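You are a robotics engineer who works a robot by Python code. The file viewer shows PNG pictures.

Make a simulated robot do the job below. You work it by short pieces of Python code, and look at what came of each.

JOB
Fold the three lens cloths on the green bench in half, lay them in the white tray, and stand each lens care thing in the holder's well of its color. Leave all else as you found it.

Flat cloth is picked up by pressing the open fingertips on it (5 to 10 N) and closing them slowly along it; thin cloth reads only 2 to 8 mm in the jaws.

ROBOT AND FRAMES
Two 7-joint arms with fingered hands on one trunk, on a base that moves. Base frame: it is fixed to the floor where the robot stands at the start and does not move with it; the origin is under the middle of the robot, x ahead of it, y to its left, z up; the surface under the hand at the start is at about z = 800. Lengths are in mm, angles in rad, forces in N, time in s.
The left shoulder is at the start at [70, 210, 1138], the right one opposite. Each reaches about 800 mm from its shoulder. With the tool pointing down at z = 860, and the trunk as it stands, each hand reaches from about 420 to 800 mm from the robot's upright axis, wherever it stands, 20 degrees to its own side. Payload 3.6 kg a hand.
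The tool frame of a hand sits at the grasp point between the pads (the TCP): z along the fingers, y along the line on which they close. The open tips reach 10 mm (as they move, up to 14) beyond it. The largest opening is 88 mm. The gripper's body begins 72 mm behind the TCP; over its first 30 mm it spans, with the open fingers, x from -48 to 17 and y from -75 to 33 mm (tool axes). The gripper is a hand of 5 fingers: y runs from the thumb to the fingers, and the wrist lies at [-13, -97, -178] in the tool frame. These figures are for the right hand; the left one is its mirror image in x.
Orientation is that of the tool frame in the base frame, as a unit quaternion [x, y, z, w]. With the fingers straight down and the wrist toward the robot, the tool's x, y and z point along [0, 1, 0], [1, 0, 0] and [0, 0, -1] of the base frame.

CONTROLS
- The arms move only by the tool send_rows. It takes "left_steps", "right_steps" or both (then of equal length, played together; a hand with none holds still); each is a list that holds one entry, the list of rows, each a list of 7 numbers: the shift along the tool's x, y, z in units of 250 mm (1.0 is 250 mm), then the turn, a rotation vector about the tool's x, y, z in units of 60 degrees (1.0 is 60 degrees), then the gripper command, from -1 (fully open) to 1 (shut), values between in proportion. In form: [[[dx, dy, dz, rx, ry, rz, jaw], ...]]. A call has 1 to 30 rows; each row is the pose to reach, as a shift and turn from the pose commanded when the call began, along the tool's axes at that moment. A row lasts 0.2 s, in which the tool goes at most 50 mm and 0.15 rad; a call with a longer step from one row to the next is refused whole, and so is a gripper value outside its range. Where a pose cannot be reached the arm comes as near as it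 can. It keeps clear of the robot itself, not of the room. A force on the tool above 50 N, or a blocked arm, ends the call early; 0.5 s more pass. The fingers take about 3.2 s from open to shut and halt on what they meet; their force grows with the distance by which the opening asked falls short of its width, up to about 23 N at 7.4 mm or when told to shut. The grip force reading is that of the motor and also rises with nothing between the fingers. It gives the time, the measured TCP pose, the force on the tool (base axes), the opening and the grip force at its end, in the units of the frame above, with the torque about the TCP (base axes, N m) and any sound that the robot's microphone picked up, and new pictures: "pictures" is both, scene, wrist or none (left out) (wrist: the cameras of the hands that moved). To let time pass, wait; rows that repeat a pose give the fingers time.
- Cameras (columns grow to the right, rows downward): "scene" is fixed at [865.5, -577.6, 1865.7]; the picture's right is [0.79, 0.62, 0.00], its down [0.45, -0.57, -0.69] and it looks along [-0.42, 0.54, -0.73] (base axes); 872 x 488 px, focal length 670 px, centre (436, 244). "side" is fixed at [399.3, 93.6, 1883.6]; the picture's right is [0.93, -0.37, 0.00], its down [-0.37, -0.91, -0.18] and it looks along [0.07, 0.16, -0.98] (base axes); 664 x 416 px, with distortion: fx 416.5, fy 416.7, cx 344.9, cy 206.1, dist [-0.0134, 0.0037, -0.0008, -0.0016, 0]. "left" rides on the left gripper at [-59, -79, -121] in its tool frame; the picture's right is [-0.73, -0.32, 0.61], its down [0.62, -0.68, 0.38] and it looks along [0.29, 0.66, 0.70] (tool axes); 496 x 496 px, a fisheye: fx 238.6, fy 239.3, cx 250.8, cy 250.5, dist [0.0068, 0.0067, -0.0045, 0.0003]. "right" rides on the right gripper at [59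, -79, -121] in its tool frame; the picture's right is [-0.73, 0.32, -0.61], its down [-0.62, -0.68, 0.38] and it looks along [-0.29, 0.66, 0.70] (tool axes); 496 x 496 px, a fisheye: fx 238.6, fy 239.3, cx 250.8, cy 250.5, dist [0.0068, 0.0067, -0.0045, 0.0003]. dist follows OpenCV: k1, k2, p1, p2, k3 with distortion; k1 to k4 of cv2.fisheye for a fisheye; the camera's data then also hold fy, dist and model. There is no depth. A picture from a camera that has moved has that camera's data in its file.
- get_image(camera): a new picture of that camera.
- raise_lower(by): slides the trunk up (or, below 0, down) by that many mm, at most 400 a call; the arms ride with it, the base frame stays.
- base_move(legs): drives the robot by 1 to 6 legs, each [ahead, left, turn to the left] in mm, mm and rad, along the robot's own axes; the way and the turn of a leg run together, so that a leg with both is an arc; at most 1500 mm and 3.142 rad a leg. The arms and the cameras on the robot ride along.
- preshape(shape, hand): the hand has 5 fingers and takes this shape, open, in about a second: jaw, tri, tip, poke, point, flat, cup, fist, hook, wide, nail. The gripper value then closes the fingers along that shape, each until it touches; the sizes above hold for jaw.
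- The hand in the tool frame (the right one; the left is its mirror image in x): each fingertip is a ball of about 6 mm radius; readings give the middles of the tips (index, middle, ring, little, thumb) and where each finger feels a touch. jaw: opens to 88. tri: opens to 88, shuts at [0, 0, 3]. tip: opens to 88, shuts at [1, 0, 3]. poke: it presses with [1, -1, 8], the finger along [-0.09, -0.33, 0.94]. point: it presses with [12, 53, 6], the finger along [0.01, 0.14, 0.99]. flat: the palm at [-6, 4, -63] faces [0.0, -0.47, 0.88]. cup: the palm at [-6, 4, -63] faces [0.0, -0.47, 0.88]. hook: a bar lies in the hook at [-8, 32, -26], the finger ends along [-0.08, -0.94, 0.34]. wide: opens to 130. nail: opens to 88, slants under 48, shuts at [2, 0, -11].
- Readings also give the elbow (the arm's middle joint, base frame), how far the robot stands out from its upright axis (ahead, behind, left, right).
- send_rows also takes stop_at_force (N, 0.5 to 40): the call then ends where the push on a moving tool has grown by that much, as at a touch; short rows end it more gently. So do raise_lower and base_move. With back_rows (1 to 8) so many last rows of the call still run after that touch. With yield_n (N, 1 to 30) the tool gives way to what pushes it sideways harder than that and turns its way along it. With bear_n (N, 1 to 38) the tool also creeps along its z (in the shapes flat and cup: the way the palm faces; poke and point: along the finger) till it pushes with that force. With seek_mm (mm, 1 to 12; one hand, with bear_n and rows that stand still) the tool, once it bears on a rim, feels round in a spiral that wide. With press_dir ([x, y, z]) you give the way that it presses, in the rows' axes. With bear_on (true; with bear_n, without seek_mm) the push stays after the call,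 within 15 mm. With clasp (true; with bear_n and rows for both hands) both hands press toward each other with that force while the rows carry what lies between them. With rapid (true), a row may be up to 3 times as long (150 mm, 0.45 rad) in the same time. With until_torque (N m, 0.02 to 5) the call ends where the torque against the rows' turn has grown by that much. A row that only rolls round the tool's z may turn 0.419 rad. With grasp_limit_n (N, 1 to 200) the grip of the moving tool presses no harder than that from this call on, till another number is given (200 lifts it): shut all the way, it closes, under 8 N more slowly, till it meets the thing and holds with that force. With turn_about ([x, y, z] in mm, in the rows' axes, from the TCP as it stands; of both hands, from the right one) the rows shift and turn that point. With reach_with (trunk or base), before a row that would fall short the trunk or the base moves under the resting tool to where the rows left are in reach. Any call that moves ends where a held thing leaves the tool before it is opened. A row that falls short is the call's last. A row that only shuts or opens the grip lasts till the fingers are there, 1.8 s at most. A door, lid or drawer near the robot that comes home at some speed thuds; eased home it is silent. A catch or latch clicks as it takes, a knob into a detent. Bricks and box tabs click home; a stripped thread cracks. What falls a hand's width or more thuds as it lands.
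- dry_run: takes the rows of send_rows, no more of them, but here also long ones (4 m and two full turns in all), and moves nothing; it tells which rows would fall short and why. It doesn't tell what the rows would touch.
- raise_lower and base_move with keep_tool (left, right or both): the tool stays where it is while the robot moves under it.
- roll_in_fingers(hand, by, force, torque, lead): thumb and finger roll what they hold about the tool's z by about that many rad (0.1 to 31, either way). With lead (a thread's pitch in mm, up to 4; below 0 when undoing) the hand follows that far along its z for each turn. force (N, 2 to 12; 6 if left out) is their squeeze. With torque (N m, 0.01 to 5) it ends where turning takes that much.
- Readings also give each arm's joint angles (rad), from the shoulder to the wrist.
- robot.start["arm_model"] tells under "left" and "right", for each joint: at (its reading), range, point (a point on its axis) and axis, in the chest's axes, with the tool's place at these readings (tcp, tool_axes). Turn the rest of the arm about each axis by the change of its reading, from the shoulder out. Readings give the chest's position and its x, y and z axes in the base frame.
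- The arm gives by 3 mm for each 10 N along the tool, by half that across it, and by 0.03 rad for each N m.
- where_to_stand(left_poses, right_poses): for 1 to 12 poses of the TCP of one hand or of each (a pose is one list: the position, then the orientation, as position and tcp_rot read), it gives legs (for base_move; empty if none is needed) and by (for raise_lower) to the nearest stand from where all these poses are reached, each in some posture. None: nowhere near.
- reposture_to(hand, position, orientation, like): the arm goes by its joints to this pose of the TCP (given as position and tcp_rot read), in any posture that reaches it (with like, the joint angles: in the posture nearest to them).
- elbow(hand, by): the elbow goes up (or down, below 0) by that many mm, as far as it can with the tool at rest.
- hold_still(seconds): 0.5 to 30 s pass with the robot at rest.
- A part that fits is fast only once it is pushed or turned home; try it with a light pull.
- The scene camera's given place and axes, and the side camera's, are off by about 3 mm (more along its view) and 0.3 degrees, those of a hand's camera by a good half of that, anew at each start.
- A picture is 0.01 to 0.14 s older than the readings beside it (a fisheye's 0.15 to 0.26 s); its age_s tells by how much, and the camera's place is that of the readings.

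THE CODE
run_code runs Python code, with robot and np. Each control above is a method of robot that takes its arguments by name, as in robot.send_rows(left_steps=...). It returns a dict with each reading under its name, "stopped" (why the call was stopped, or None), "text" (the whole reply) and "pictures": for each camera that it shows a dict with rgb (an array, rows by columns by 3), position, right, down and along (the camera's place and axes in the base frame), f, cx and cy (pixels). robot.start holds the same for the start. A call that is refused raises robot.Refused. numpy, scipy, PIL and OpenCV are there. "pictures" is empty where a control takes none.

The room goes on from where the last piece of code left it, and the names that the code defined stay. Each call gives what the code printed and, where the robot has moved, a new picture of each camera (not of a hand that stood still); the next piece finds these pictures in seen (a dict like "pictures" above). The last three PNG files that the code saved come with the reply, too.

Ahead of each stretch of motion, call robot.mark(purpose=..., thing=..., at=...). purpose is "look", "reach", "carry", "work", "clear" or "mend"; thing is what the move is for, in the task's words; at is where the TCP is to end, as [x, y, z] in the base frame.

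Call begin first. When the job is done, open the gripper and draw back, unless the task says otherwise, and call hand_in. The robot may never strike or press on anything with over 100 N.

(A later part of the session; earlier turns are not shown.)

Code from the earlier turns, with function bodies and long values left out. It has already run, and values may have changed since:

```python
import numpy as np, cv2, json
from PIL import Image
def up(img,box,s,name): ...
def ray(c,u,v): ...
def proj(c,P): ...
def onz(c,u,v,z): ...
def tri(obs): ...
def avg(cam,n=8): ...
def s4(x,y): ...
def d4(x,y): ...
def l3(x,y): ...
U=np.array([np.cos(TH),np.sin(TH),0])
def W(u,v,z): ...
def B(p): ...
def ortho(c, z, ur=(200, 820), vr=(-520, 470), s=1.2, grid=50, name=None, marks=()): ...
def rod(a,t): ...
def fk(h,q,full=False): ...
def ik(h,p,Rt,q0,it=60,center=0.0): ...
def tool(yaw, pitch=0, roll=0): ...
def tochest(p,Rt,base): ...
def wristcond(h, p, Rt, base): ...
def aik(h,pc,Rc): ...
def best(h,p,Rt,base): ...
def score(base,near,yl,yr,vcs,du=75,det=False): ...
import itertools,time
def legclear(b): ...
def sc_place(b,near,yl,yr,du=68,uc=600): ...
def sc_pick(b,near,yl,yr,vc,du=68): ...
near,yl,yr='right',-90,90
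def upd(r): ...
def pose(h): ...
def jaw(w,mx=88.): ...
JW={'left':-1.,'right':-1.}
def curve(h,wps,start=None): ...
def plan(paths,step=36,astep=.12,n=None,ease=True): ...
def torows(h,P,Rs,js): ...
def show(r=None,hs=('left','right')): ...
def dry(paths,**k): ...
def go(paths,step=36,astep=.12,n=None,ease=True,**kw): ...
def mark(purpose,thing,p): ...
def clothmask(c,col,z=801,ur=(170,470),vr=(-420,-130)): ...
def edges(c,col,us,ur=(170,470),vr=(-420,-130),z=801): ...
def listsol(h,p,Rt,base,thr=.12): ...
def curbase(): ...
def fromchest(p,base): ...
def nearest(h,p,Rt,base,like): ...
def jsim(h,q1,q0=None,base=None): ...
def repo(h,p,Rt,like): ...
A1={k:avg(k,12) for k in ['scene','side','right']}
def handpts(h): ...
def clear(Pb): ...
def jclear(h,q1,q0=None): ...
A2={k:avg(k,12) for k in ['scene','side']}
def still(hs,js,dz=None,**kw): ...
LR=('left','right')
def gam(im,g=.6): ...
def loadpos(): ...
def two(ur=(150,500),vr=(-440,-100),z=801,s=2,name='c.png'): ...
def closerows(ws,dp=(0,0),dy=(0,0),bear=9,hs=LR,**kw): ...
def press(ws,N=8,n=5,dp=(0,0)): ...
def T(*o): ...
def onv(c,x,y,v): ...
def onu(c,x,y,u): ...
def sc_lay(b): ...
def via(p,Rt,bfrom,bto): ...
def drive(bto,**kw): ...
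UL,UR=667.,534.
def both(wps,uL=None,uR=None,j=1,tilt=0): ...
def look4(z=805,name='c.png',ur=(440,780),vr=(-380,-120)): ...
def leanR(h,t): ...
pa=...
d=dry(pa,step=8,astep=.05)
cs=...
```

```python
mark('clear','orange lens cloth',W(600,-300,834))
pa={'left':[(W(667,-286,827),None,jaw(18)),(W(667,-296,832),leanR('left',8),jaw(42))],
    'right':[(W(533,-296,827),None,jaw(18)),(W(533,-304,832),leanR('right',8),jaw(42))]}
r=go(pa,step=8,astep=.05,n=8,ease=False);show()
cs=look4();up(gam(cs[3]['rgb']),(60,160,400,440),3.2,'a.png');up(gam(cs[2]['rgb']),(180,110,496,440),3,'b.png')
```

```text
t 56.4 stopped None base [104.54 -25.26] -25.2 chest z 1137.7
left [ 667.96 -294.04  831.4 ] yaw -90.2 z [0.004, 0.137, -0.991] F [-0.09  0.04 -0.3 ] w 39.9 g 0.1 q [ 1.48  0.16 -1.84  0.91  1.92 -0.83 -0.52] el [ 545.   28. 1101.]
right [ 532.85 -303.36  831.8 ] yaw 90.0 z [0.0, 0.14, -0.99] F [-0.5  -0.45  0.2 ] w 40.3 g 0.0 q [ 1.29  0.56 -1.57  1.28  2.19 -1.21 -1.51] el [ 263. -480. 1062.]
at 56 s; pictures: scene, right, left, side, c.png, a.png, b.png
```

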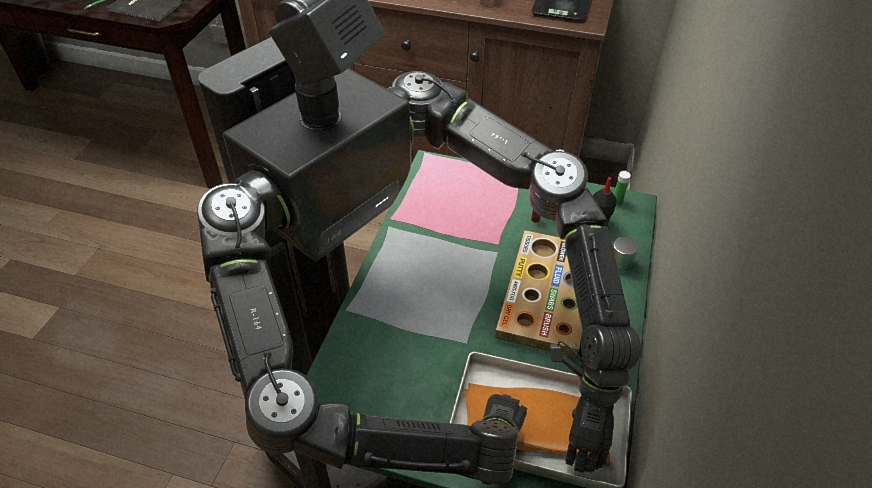

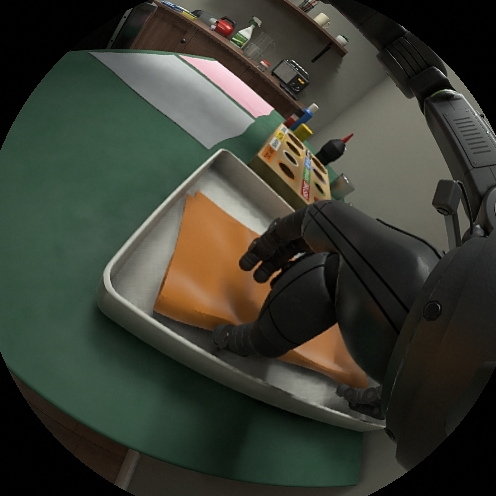

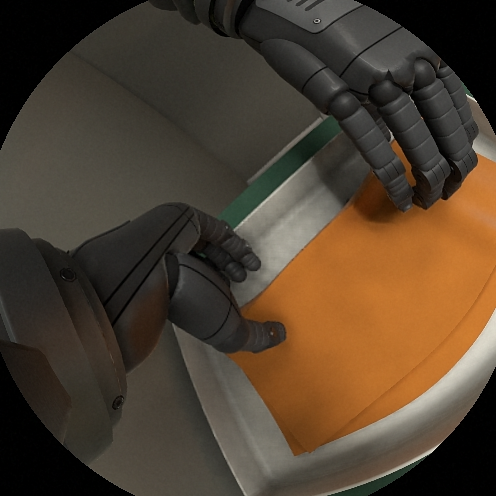

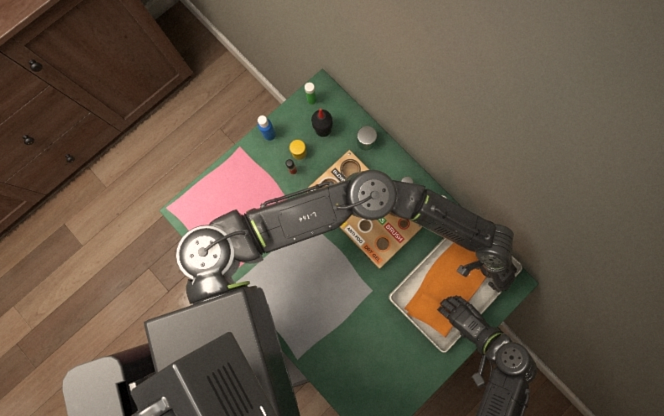

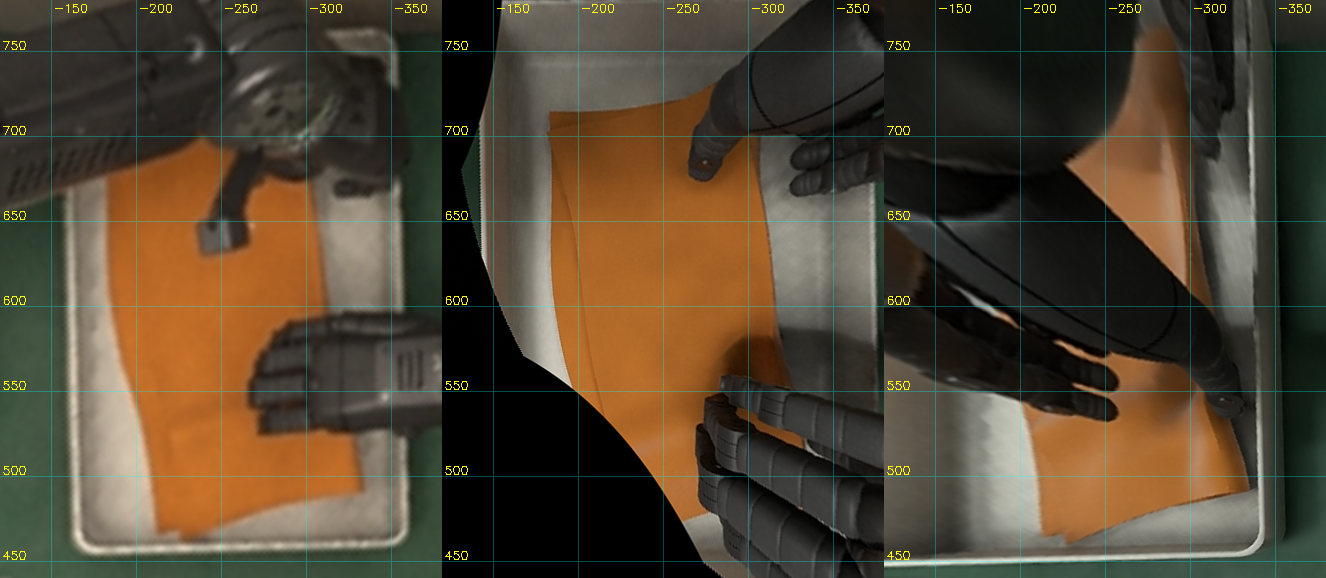

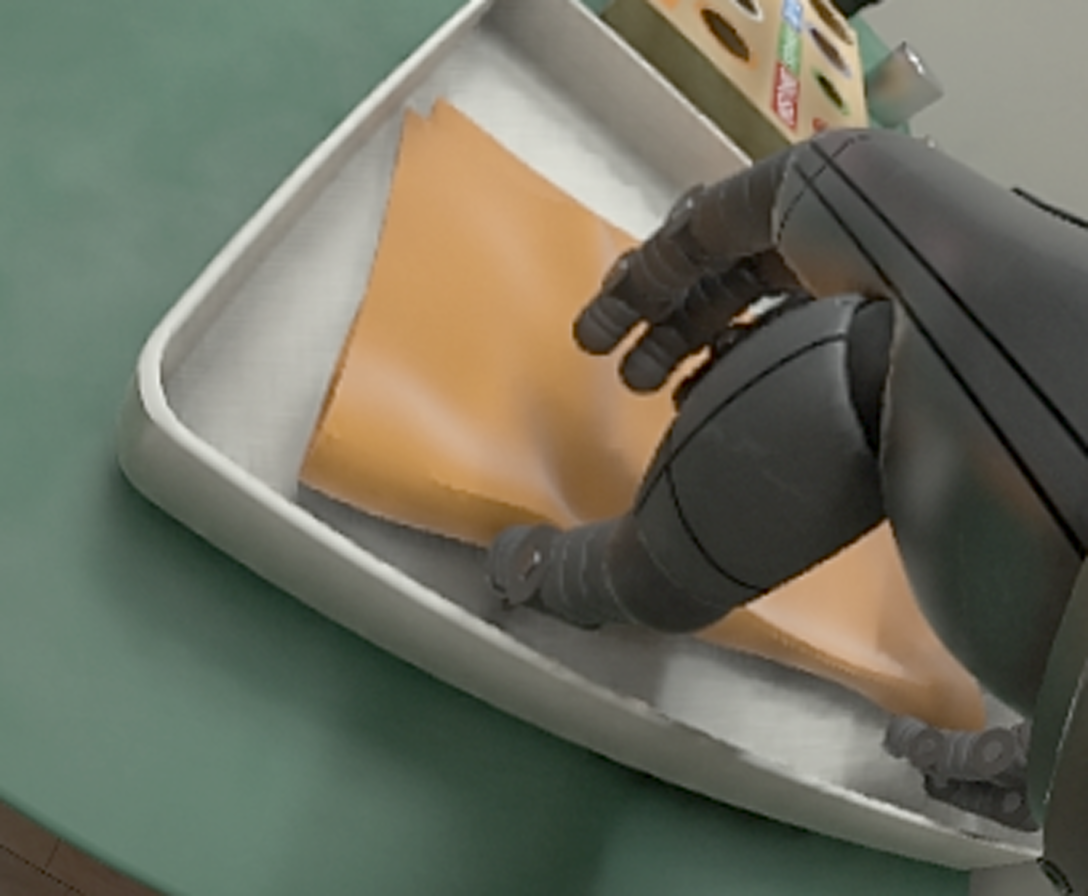

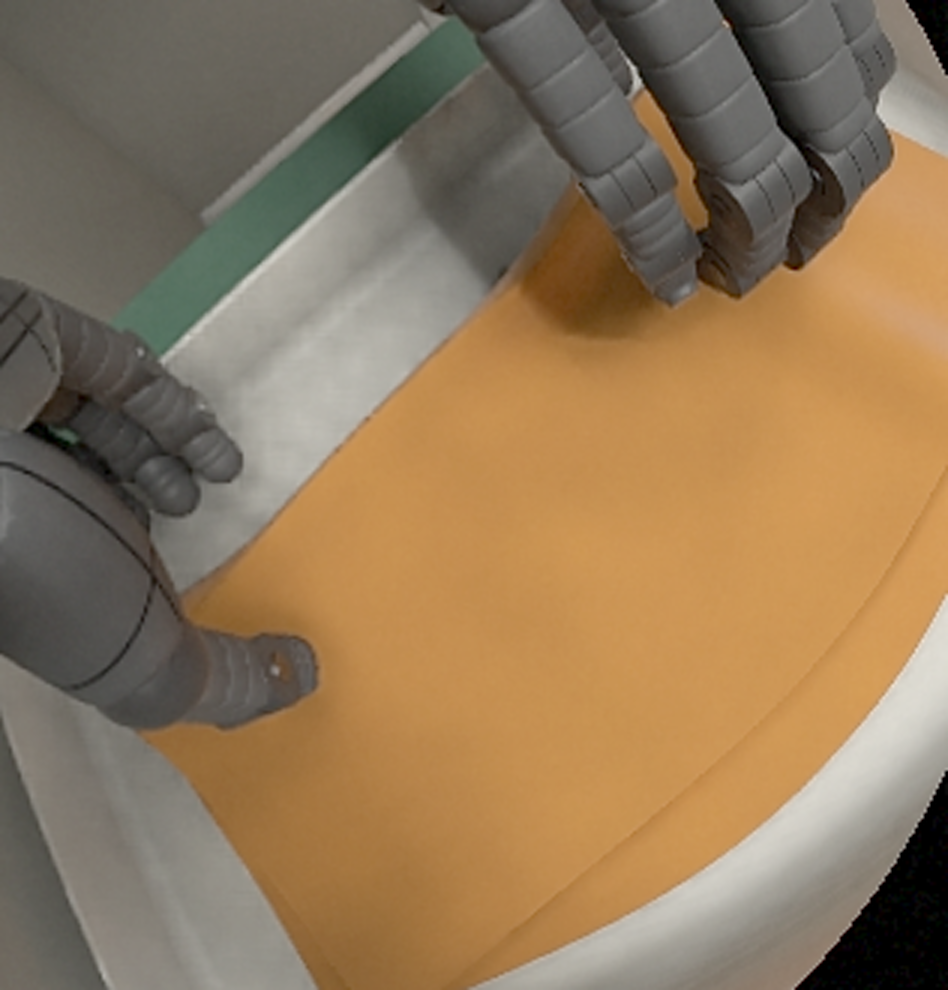

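```python
for c in (A1['side'],A1['scene']): print('cam');edges(c,'gray',[200,246,280,317,350,382,430],vr=(-140,140))
for c in (A2['side'],A1['scene']): print('cam');edges(c,'pink',[200,246,280,317,350,382,430],vr=(135,420))
for vc,bvs in((0,[-25,25,75]),(275,[175,225,275,325])):
    rr=sorted([(round(float(sc_pick(b,near,yl,yr,vc)),2),b) for b in itertools.product([-130,-100,-70],bvs,[-25,-18],[1138])],reverse=True);print(rr)
```

```text
cam
  u 200 v 131.0 -117.5 mid 6.75 w 248.5
  u 246 v 127.5 -120.5 mid 3.5 w 248.0
  u 280 v 127.5 -125.5 mid 1.0 w 253.0
  u 317 v 125.5 -130.0 mid -2.25 w 255.5
  u 350 v 123.0 -130.5 mid -3.75 w 253.5
  u 382 v 121.0 -128.5 mid -3.75 w 249.5
  u 430 v 123.0 -127.0 mid -2.0 w 250.0
cam
  u 200 v 129.5 -117.5 mid 6.0 w 247.0
  u 246 v 126.5 -122.0 mid 2.25 w 248.5
  u 280 v 126.0 -127.0 mid -0.5 w 253.0
  u 317 v 124.0 -130.0 mid -3.0 w 254.0
  u 350 v 121.5 -130.0 mid -4.25 w 251.5
  u 382 v 119.0 -128.5 mid -4.75 w 247.5
  u 430 v 121.0 -128.0 mid -3.5 w 249.0
cam
  u 200 v 402.0 335.5 mid 368.75 w 66.5
  u 246 v 399.0 326.0 mid 362.5 w 73.0
  u 280 v 398.5 320.0 mid 359.25 w 78.5
  u 317 v 397.0 314.5 mid 355.75 w 82.5
  u 350 v 393.5 302.0 mid 347.75 w 91.5
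  u 382 v 391.5 288.0 mid 339.75 w 103.5
  u 430 v 394.5 287.0 mid 340.75 w 107.5
cam
  u 200 v 397.0 152.0 mid 274.5 w 245.0
  u 246 v 394.5 151.0 mid 272.75 w 243.5
  u 280 v 395.5 147.0 mid 271.25 w 248.5
  u 317 v 394.0 142.5 mid 268.25 w 251.5
  u 350 v 390.5 140.5 mid 265.5 w 250.0
  u 382 v 389.5 143.0 mid 266.25 w 246.5
  u 430 v 393.5 144.5 mid 269.0 w 249.0
[(0.63, (-130, 75, -25, 1138)), (0.61, (-130, 75, -18, 1138)), (0.6, (-130, 25, -18, 1138)), (0.55, (-130, 25, -25, 1138)), (0.54, (-130, -25, -18, 1138)), (0.53, (-100, 25, -18, 1138)), (0.52, (-100, 75, -25, 1138)), (0.52, (-100, -25, -18, 1138)), (0.49, (-100, 75, -18, 1138)), (0.46, (-100, 25, -25, 1138)), (0.43, (-130, -25, -25, 1138)), (0.42, (-100, -25, -25, 1138)), (0.41, (-70, 75, -25, 1138)), (0.41, (-70, 25, -18, 1138)), (0.39, (-70, -25, -18, 1138)), (0.36, (-70, 75, -18, 1138)), (0.34, (-70, 25, -25, 1138)), (0.3, (-70, -25, -25, 1138))]
[(0.61, (-130, 325, -18, 1138)), (0.6, (-130, 275, -18, 1138)), (0.58, (-130, 325, -25, 1138)), (0.54, (-100, 275, -18, 1138)), (0.5, (-100, 325, -18, 1138)), (0.5, (-100, 225, -18, 1138)), (0.5, (-130, 225, -18, 1138)), (0.49, (-100, 325, -25, 1138)), (0.49, (-130, 275, -25, 1138)), (0.44, (-100, 275, -25, 1138)), (0.41, (-70, 275, -18, 1138)), (0.4, (-100, 225, -25, 1138)), (0.39, (-100, 175, -18, 1138)), (0.38, (-70, 325, -18, 1138)), (0.38, (-70, 225, -18, 1138)), (0.38, (-70, 175, -18, 1138)), (0.37, (-70, 325, -25, 1138)), (0.36, (-130, 225, -25, 1138)), (0.36, (-130, 175, -18, 1138)), (0.32, (-70, 275, -25, 1138)), (0.29, (-70, 225, -25, 1138)), (0.27, (-70, 175, -25, 1138)), (0.25, (-100, 175, -25, 1138)), (0.21, (-130, 175, -25, 1138))]
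at 56 s; pictures: none, as the robot has not moved
```

```python
bG=(-110,25,-22,1138)
pa={}
for h,yaw,u,v in(('left',-90,381,-3),('right',90,246,3)):
    p,Rt=via(W(u,v,890),tool(yaw,.7),curbase(),bG);print(h,B(p));p0,_=pose(h)
    pa[h]=[(p0+W(0,6,45),None,jaw(46)),(p,Rt,jaw(72))]
d=dry(pa)
if 'short' not in d['text']:
    mark('reach','grey lens cloth',W(314,0,890))
    r=go(pa);show()
    r=drive(bG);show()
    cs=look4(name='a.png');two(vr=(-160,180),name='c.png')
```

```text
left [598.79 -80.36 890.  ]
right [464.33 -66.95 890.  ]
rows 10 every row is in reach
left fingertips at the last pose, as now bent (base frame): [[590.0, 119.0, 888.0], [603.0, 123.0, 888.0], [617.0, 128.0, 891.0], [629.0, 131.0, 901.0], [578.0, 171.0, 888.0]]
right fingertips at the last pose, as now bent (base frame): [[444.0, 134.0, 887.0], [457.0, 138.0, 887.0], [470.0, 142.0, 890.0], [482.0, 148.0, 901.0], [466.0, 83.0, 887.0]]
t 59.8 stopped None base [104.54 -25.26] -25.2 chest z 1142.3
left [599.6  -80.16 889.8 ] yaw -93.0 z [-0.007, -0.013, -1.0] F [ 0.11 -0.26  0.  ] w 71.9 g 0.0 q [ 1.62  1.04 -1.87  1.95  1.75 -0.69 -0.41] el [ 528.  288. 1142.]
right [465.48 -66.31 889.7 ] yaw 86.3 z [0.0, 0.01, -1.0] F [ 0.48 -0.41  0.2 ] w 72.6 g 0.0 q [ 1.53  0.26 -1.76  1.87  1.75 -0.78 -0.47] el [ 333. -419. 1124.]
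t 61.9 stopped None base [-104.12   31.76] -21.5 chest z 1142.3
left [388.87  -0.92 890.8 ] yaw -89.5 z [-0.005, -0.015, -1.0] F [ 0.82 -0.11 -0.8 ] w 71.9 g 0.1 q [ 1.62  1.04 -1.87  1.96  1.75 -0.69 -0.41] el [ 296.  362. 1142.]
right [254.11   4.25 890.4 ] yaw 90.0 z [0.002, 0.01, -1.0] F [ 1.43 -0.46  0.  ] w 72.6 g 0.1 q [ 1.53  0.26 -1.76  1.87  1.75 -0.78 -0.47] el [ 145. -356. 1124.]
at 62 s; pictures: scene, right, left, side, a.png, c.png
```

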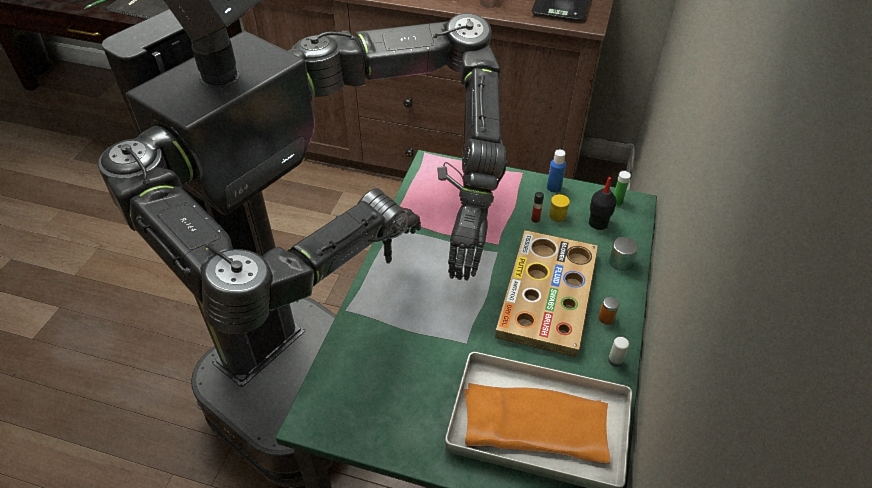

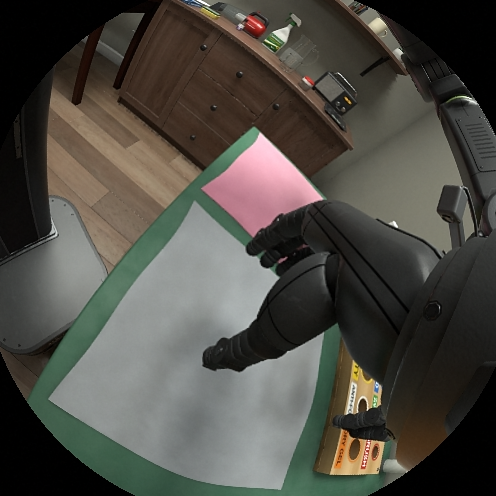

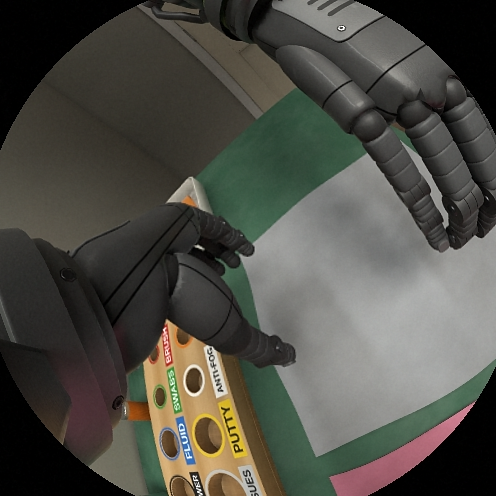

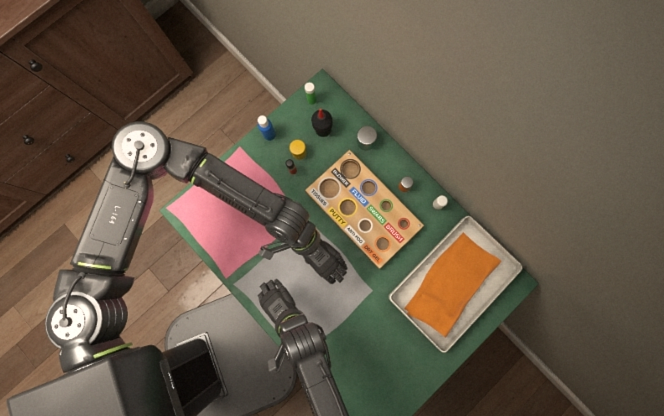

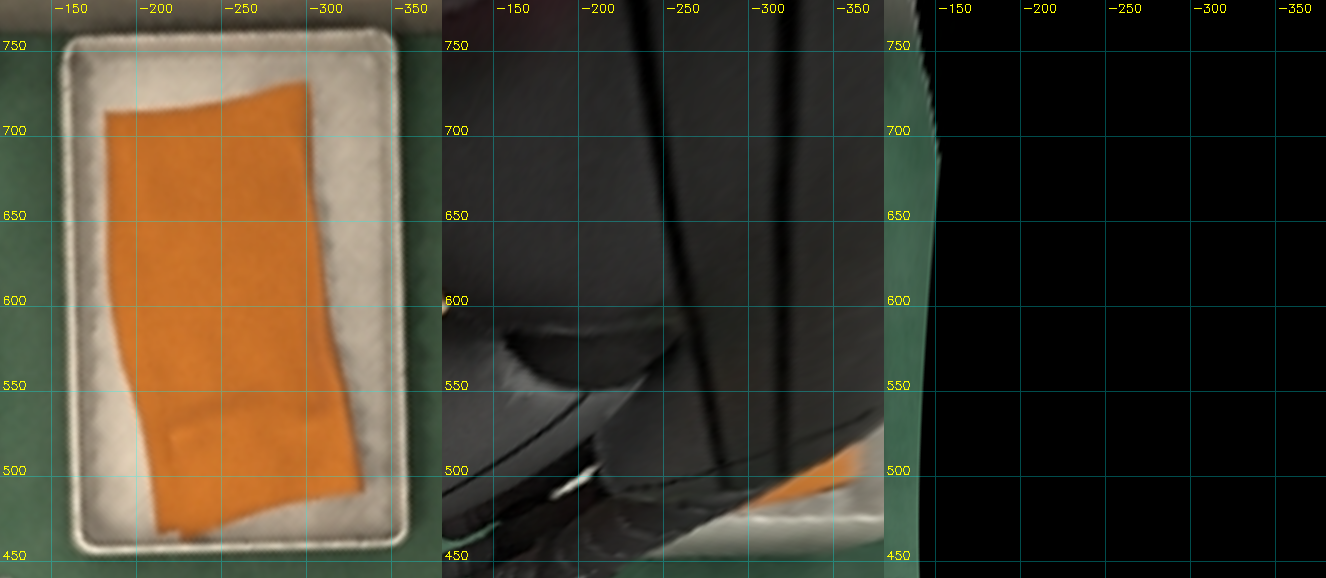

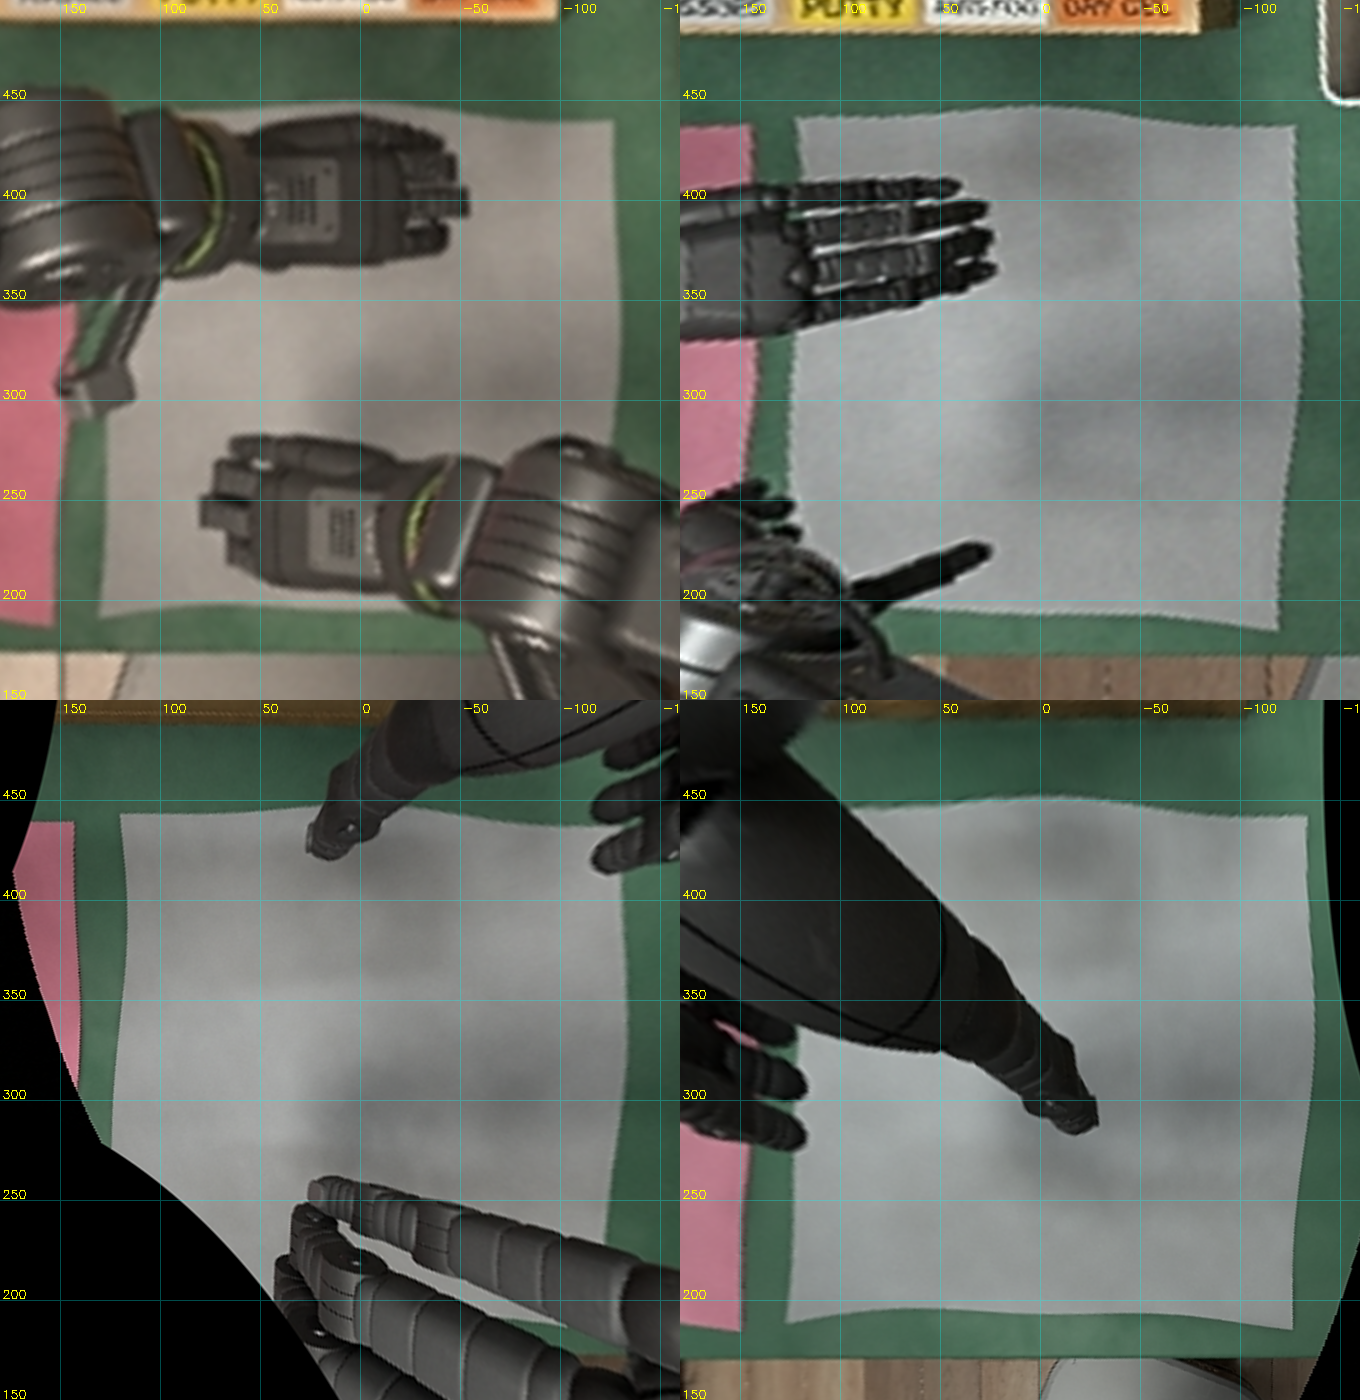

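```python
mark('reach','grey lens cloth',W(314,-2,810))
r=go({'left':[(W(381,-5,815),tool(-90,.5),jaw(72))],'right':[(W(246,-1,815),tool(90,.8),jaw(72))]},step=24)
r=still(LR,[jaw(72)]*5,dz=[3,4,4,4,4],bear_n=9);show();loadpos()
```

```text
t 65.4 stopped None base [-104.21   31.8 ] -21.5 chest z 1142.0
left [381.61  -5.68 810.3 ] yaw -90.0 z [0.003, -0.007, -1.0] F [-0.26  0.96 11.  ] w 72.9 g 0.0 q [ 1.44  0.97 -1.91  1.87  1.62 -0.55 -0.41] el [ 304.  344. 1107.]
right [247.13  -1.16 810.1 ] yaw 90.0 z [0.005, 0.013, -1.0] F [ 2.29 -1.01  8.6 ] w 70.3 g 0.1 q [ 1.39  0.26 -1.87  1.8   1.63 -0.67 -0.53] el [ 140. -352. 1078.]
left load at v +21.8 u -3.1 [[-5.4, 41.7, 2.8], [9.5, 40.4, 3.0], [22.7, 42.4, 0.0], [35.3, 40.7, -13.3], [0.2, -43.3, 3.3]]
right load at v +23.1 u -4.6 [[5.3, 42.4, 2.9], [-8.8, 42.5, 2.3], [-23.6, 41.9, 0.3], [-35.8, 42.6, -12.9], [-1.0, -42.5, 2.2]]
at 65 s; pictures: scene, right, left, side
```

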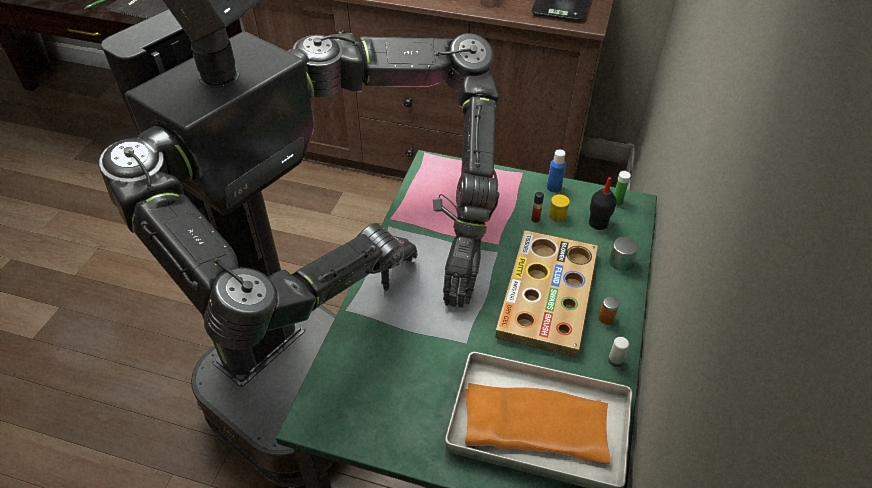

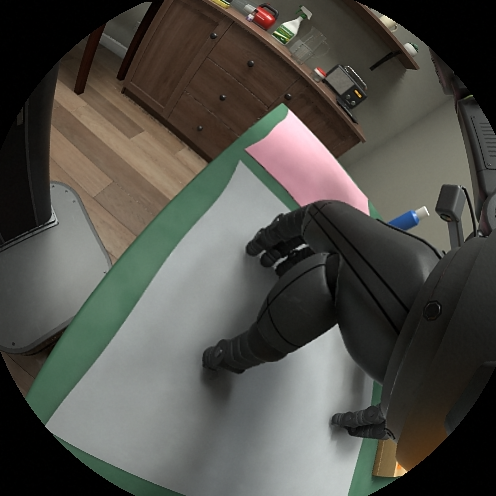

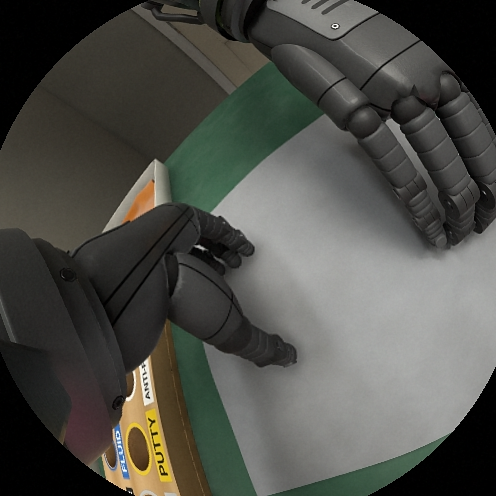

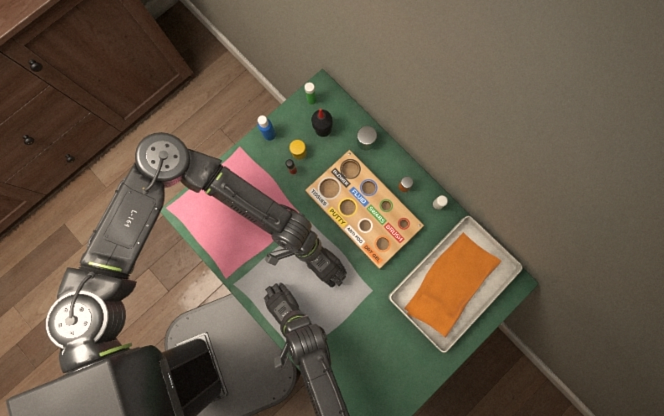

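```python
def pinch(w0,dp,N=9):
    a={h+'_steps':[[[0,0,0,-dp[k]/60,0,0,j] for j in [jaw(w0)]*2+[1.]*4]] for k,h in enumerate(LR)}
    r=upd(robot.send_rows(**a,bear_n=N));JW['left']=JW['right']=1.;return r
mark('work','grey lens cloth',W(314,-2,810))
r=pinch(72,(-.3,.7));show();loadpos()
cs=two(vr=(-160,180))
up(gam(cs[2]['rgb']),(160,150,460,400),3,'a.png');up(gam(cs[3]['rgb']),(150,160,420,450),3,'b.png')
```

```text
t 69.8 stopped stopped in row 6 (right hand): the held thing left the tool; the commanded pose is now the measured one base [-104.12   31.76] -21.5 chest z 1141.8
left [381.13  -7.96 810.9 ] yaw -90.1 z [-0.005, -0.015, -1.0] F [0.74 0.24 3.7 ] w 6.3 g 23.3 q [ 1.44  0.97 -1.9   1.88  1.63 -0.55 -0.42] el [ 303.  345. 1106.]
right [247.57  -0.04 811.  ] yaw 89.9 z [-0.001, 0.029, -1.0] F [-2.02 -1.57  7.9 ] w 0.0 g 0.0 q [ 1.38  0.26 -1.86  1.8   1.64 -0.67 -0.54] el [ 138. -354. 1076.]
left load at v -15.5 u +2.6 [[-7.0, 10.2, 4.8], [8.9, 11.5, 2.2], [22.9, 6.1, -0.5], [35.7, 8.3, -9.1], [-0.8, 5.0, -2.9]]
right load at v +7.5 u -5.2 [[4.9, 2.8, 1.8], [-9.1, -1.4, 3.4], [-23.8, -0.5, -0.1], [-36.6, 0.6, -9.3], [0.0, -8.6, 2.5]]
at 70 s; pictures: scene, right, left, side, c.png, a.png, b.png
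```

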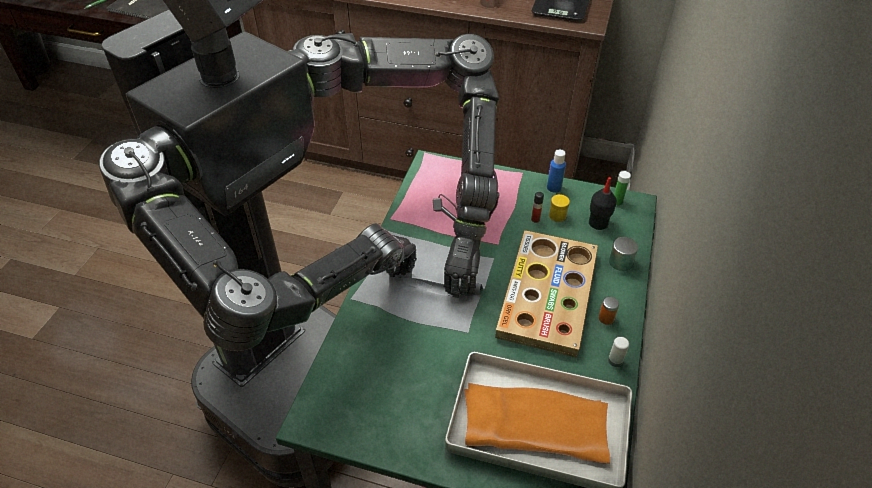

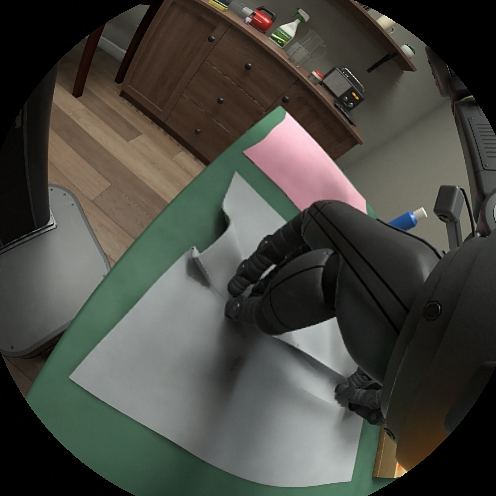

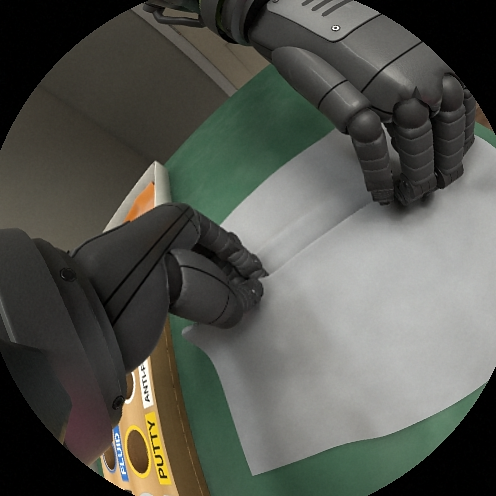

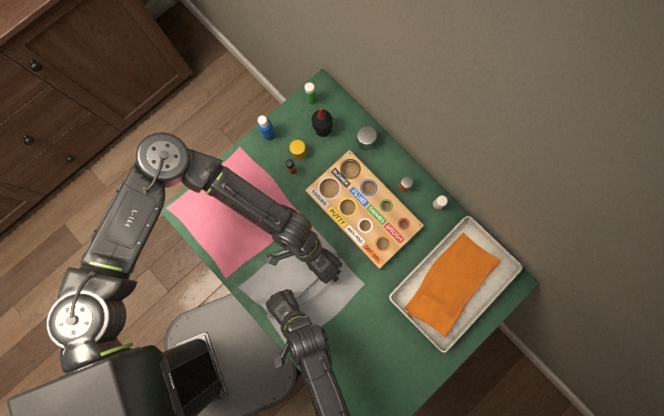

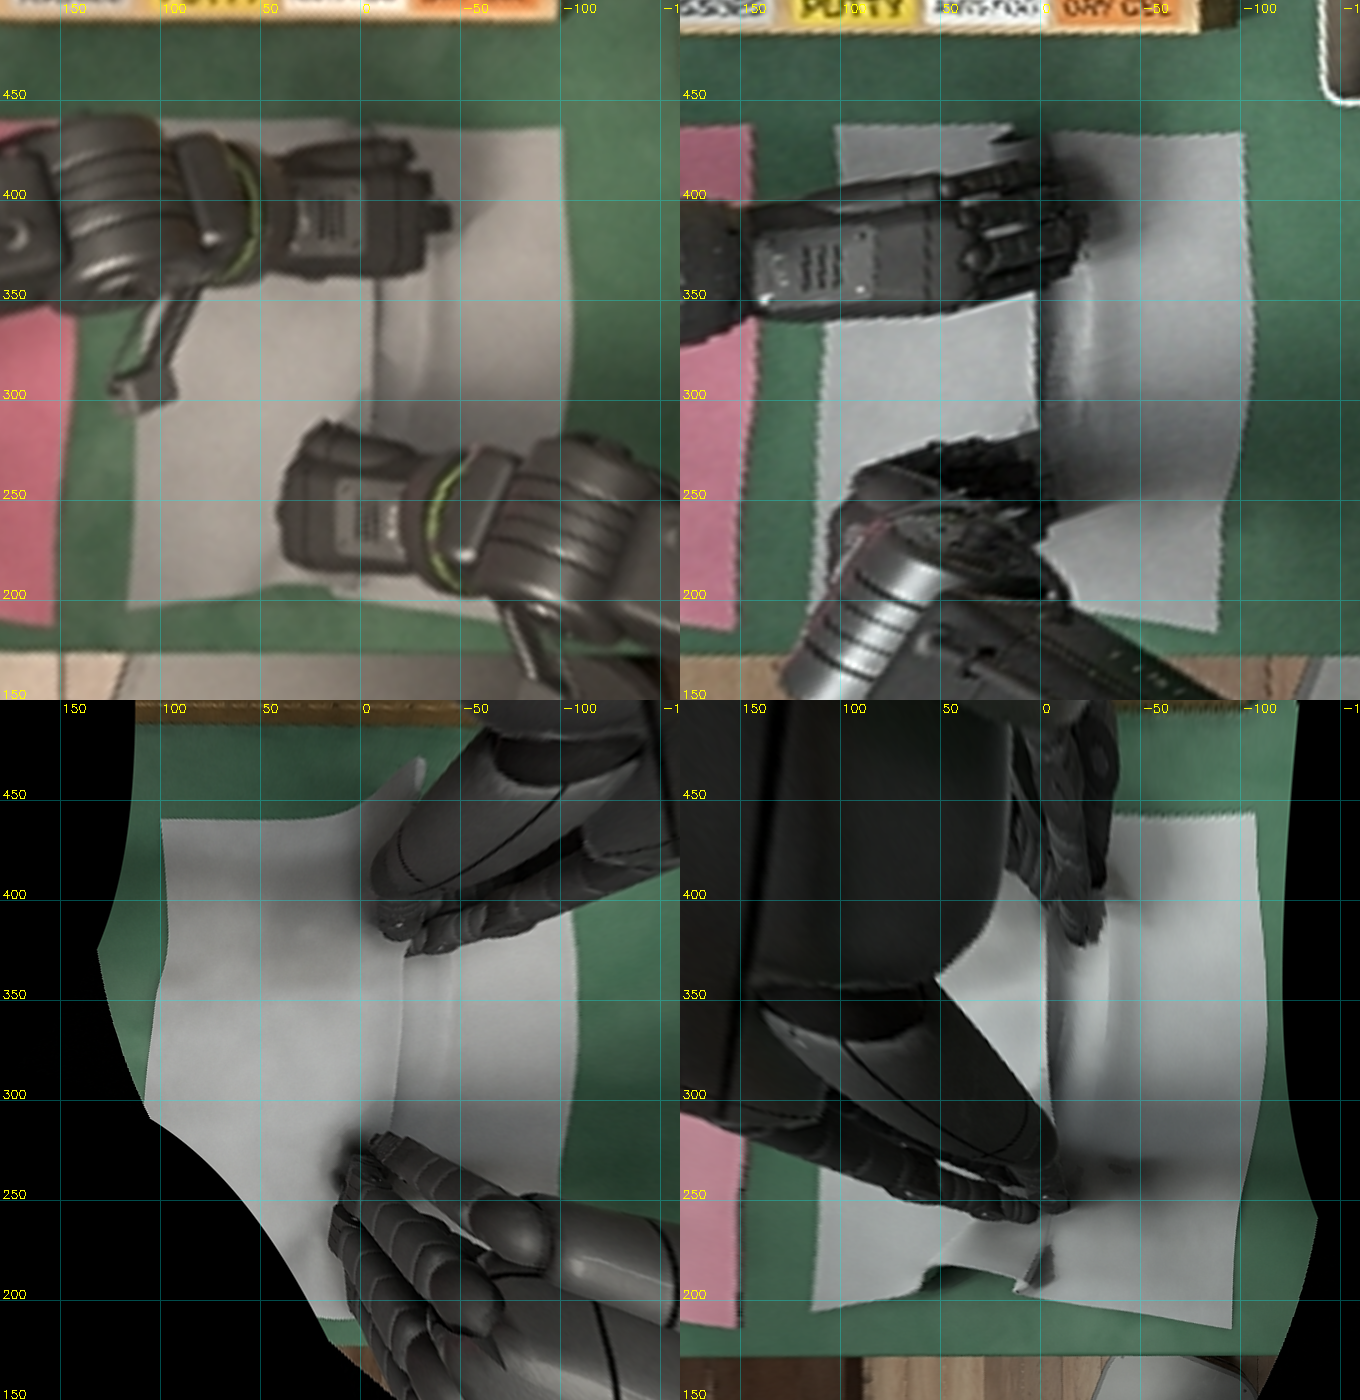

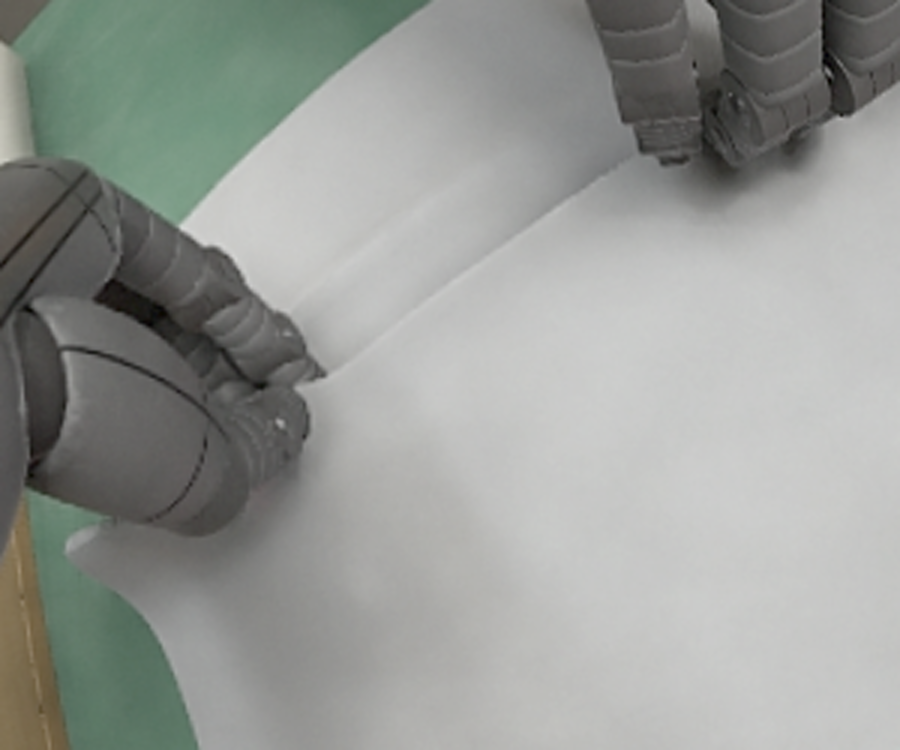

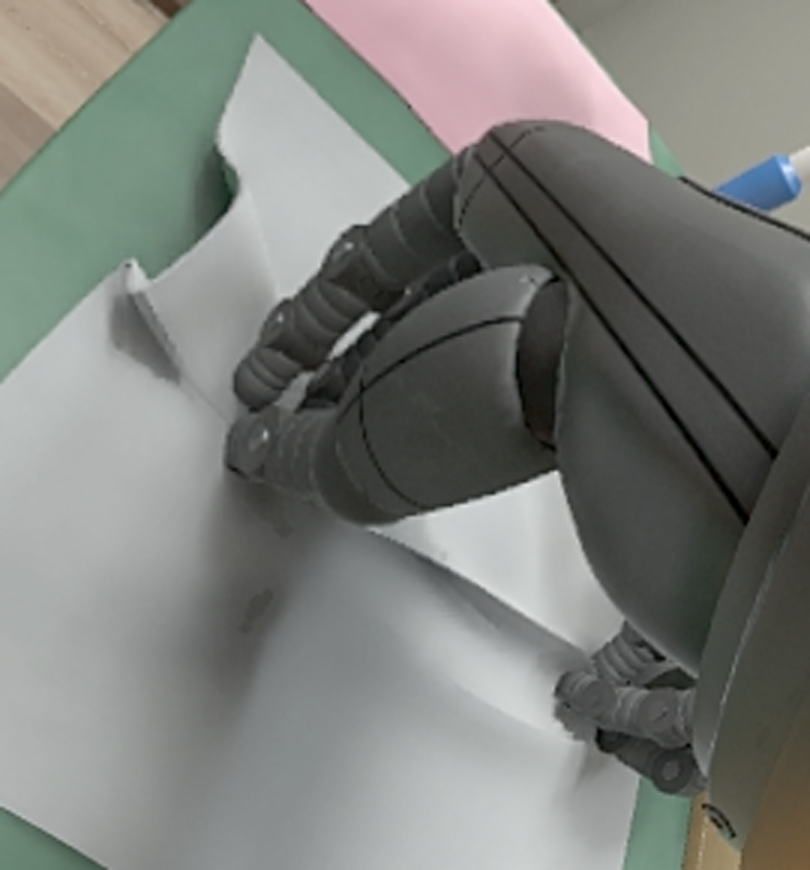

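```python
mark('mend','grey lens cloth',W(247,0,828))
JW['right']=1.
r=go({'left':[(W(381,-7,817),None,1),(W(381,-6,824),tool(-90,0),1)],'right':[(W(247,0,822),None,jaw(8)),(W(247,0,832),tool(90,1.2),jaw(56))]},n=9,ease=False);show();loadpos()
cs=two(vr=(-160,180))
up(gam(cs[2]['rgb']),(160,150,460,400),3,'a.png');up(gam(cs[3]['rgb']),(150,160,420,450),3,'b.png')
```

```text
t 72.5 stopped None base [-104.21   31.8 ] -21.5 chest z 1141.9
left [380.58  -5.27 823.4 ] yaw -90.2 z [-0.0, -0.002, -1.0] F [-0.06  0.13 -0.8 ] w 3.3 g 22.9 q [ 1.47  0.98 -1.9   1.9   1.62 -0.58 -0.39] el [ 302.  348. 1113.]
right [246.9  -0.1 829.5] yaw 90.0 z [0.001, 0.018, -1.0] F [ 0.11 -0.26 -0.7 ] w 54.8 g 0.0 q [ 1.42  0.27 -1.84  1.84  1.64 -0.7  -0.5 ] el [ 140. -356. 1088.]
left load at v +46.5 u +18.4 [[-4.8, 10.3, 4.1], [9.8, 9.7, 2.2], [23.3, 3.6, -0.4], [36.1, 6.0, -9.8], [0.4, 4.2, -1.9]]
right load at v -119.3 u +29.6 [[4.8, 33.1, 3.0], [-8.8, 34.5, 2.3], [-23.4, 34.0, -0.3], [-35.1, 33.6, -9.5], [0.5, -34.4, 2.7]]
at 72 s; pictures: scene, right, left, side, c.png, a.png, b.png
```

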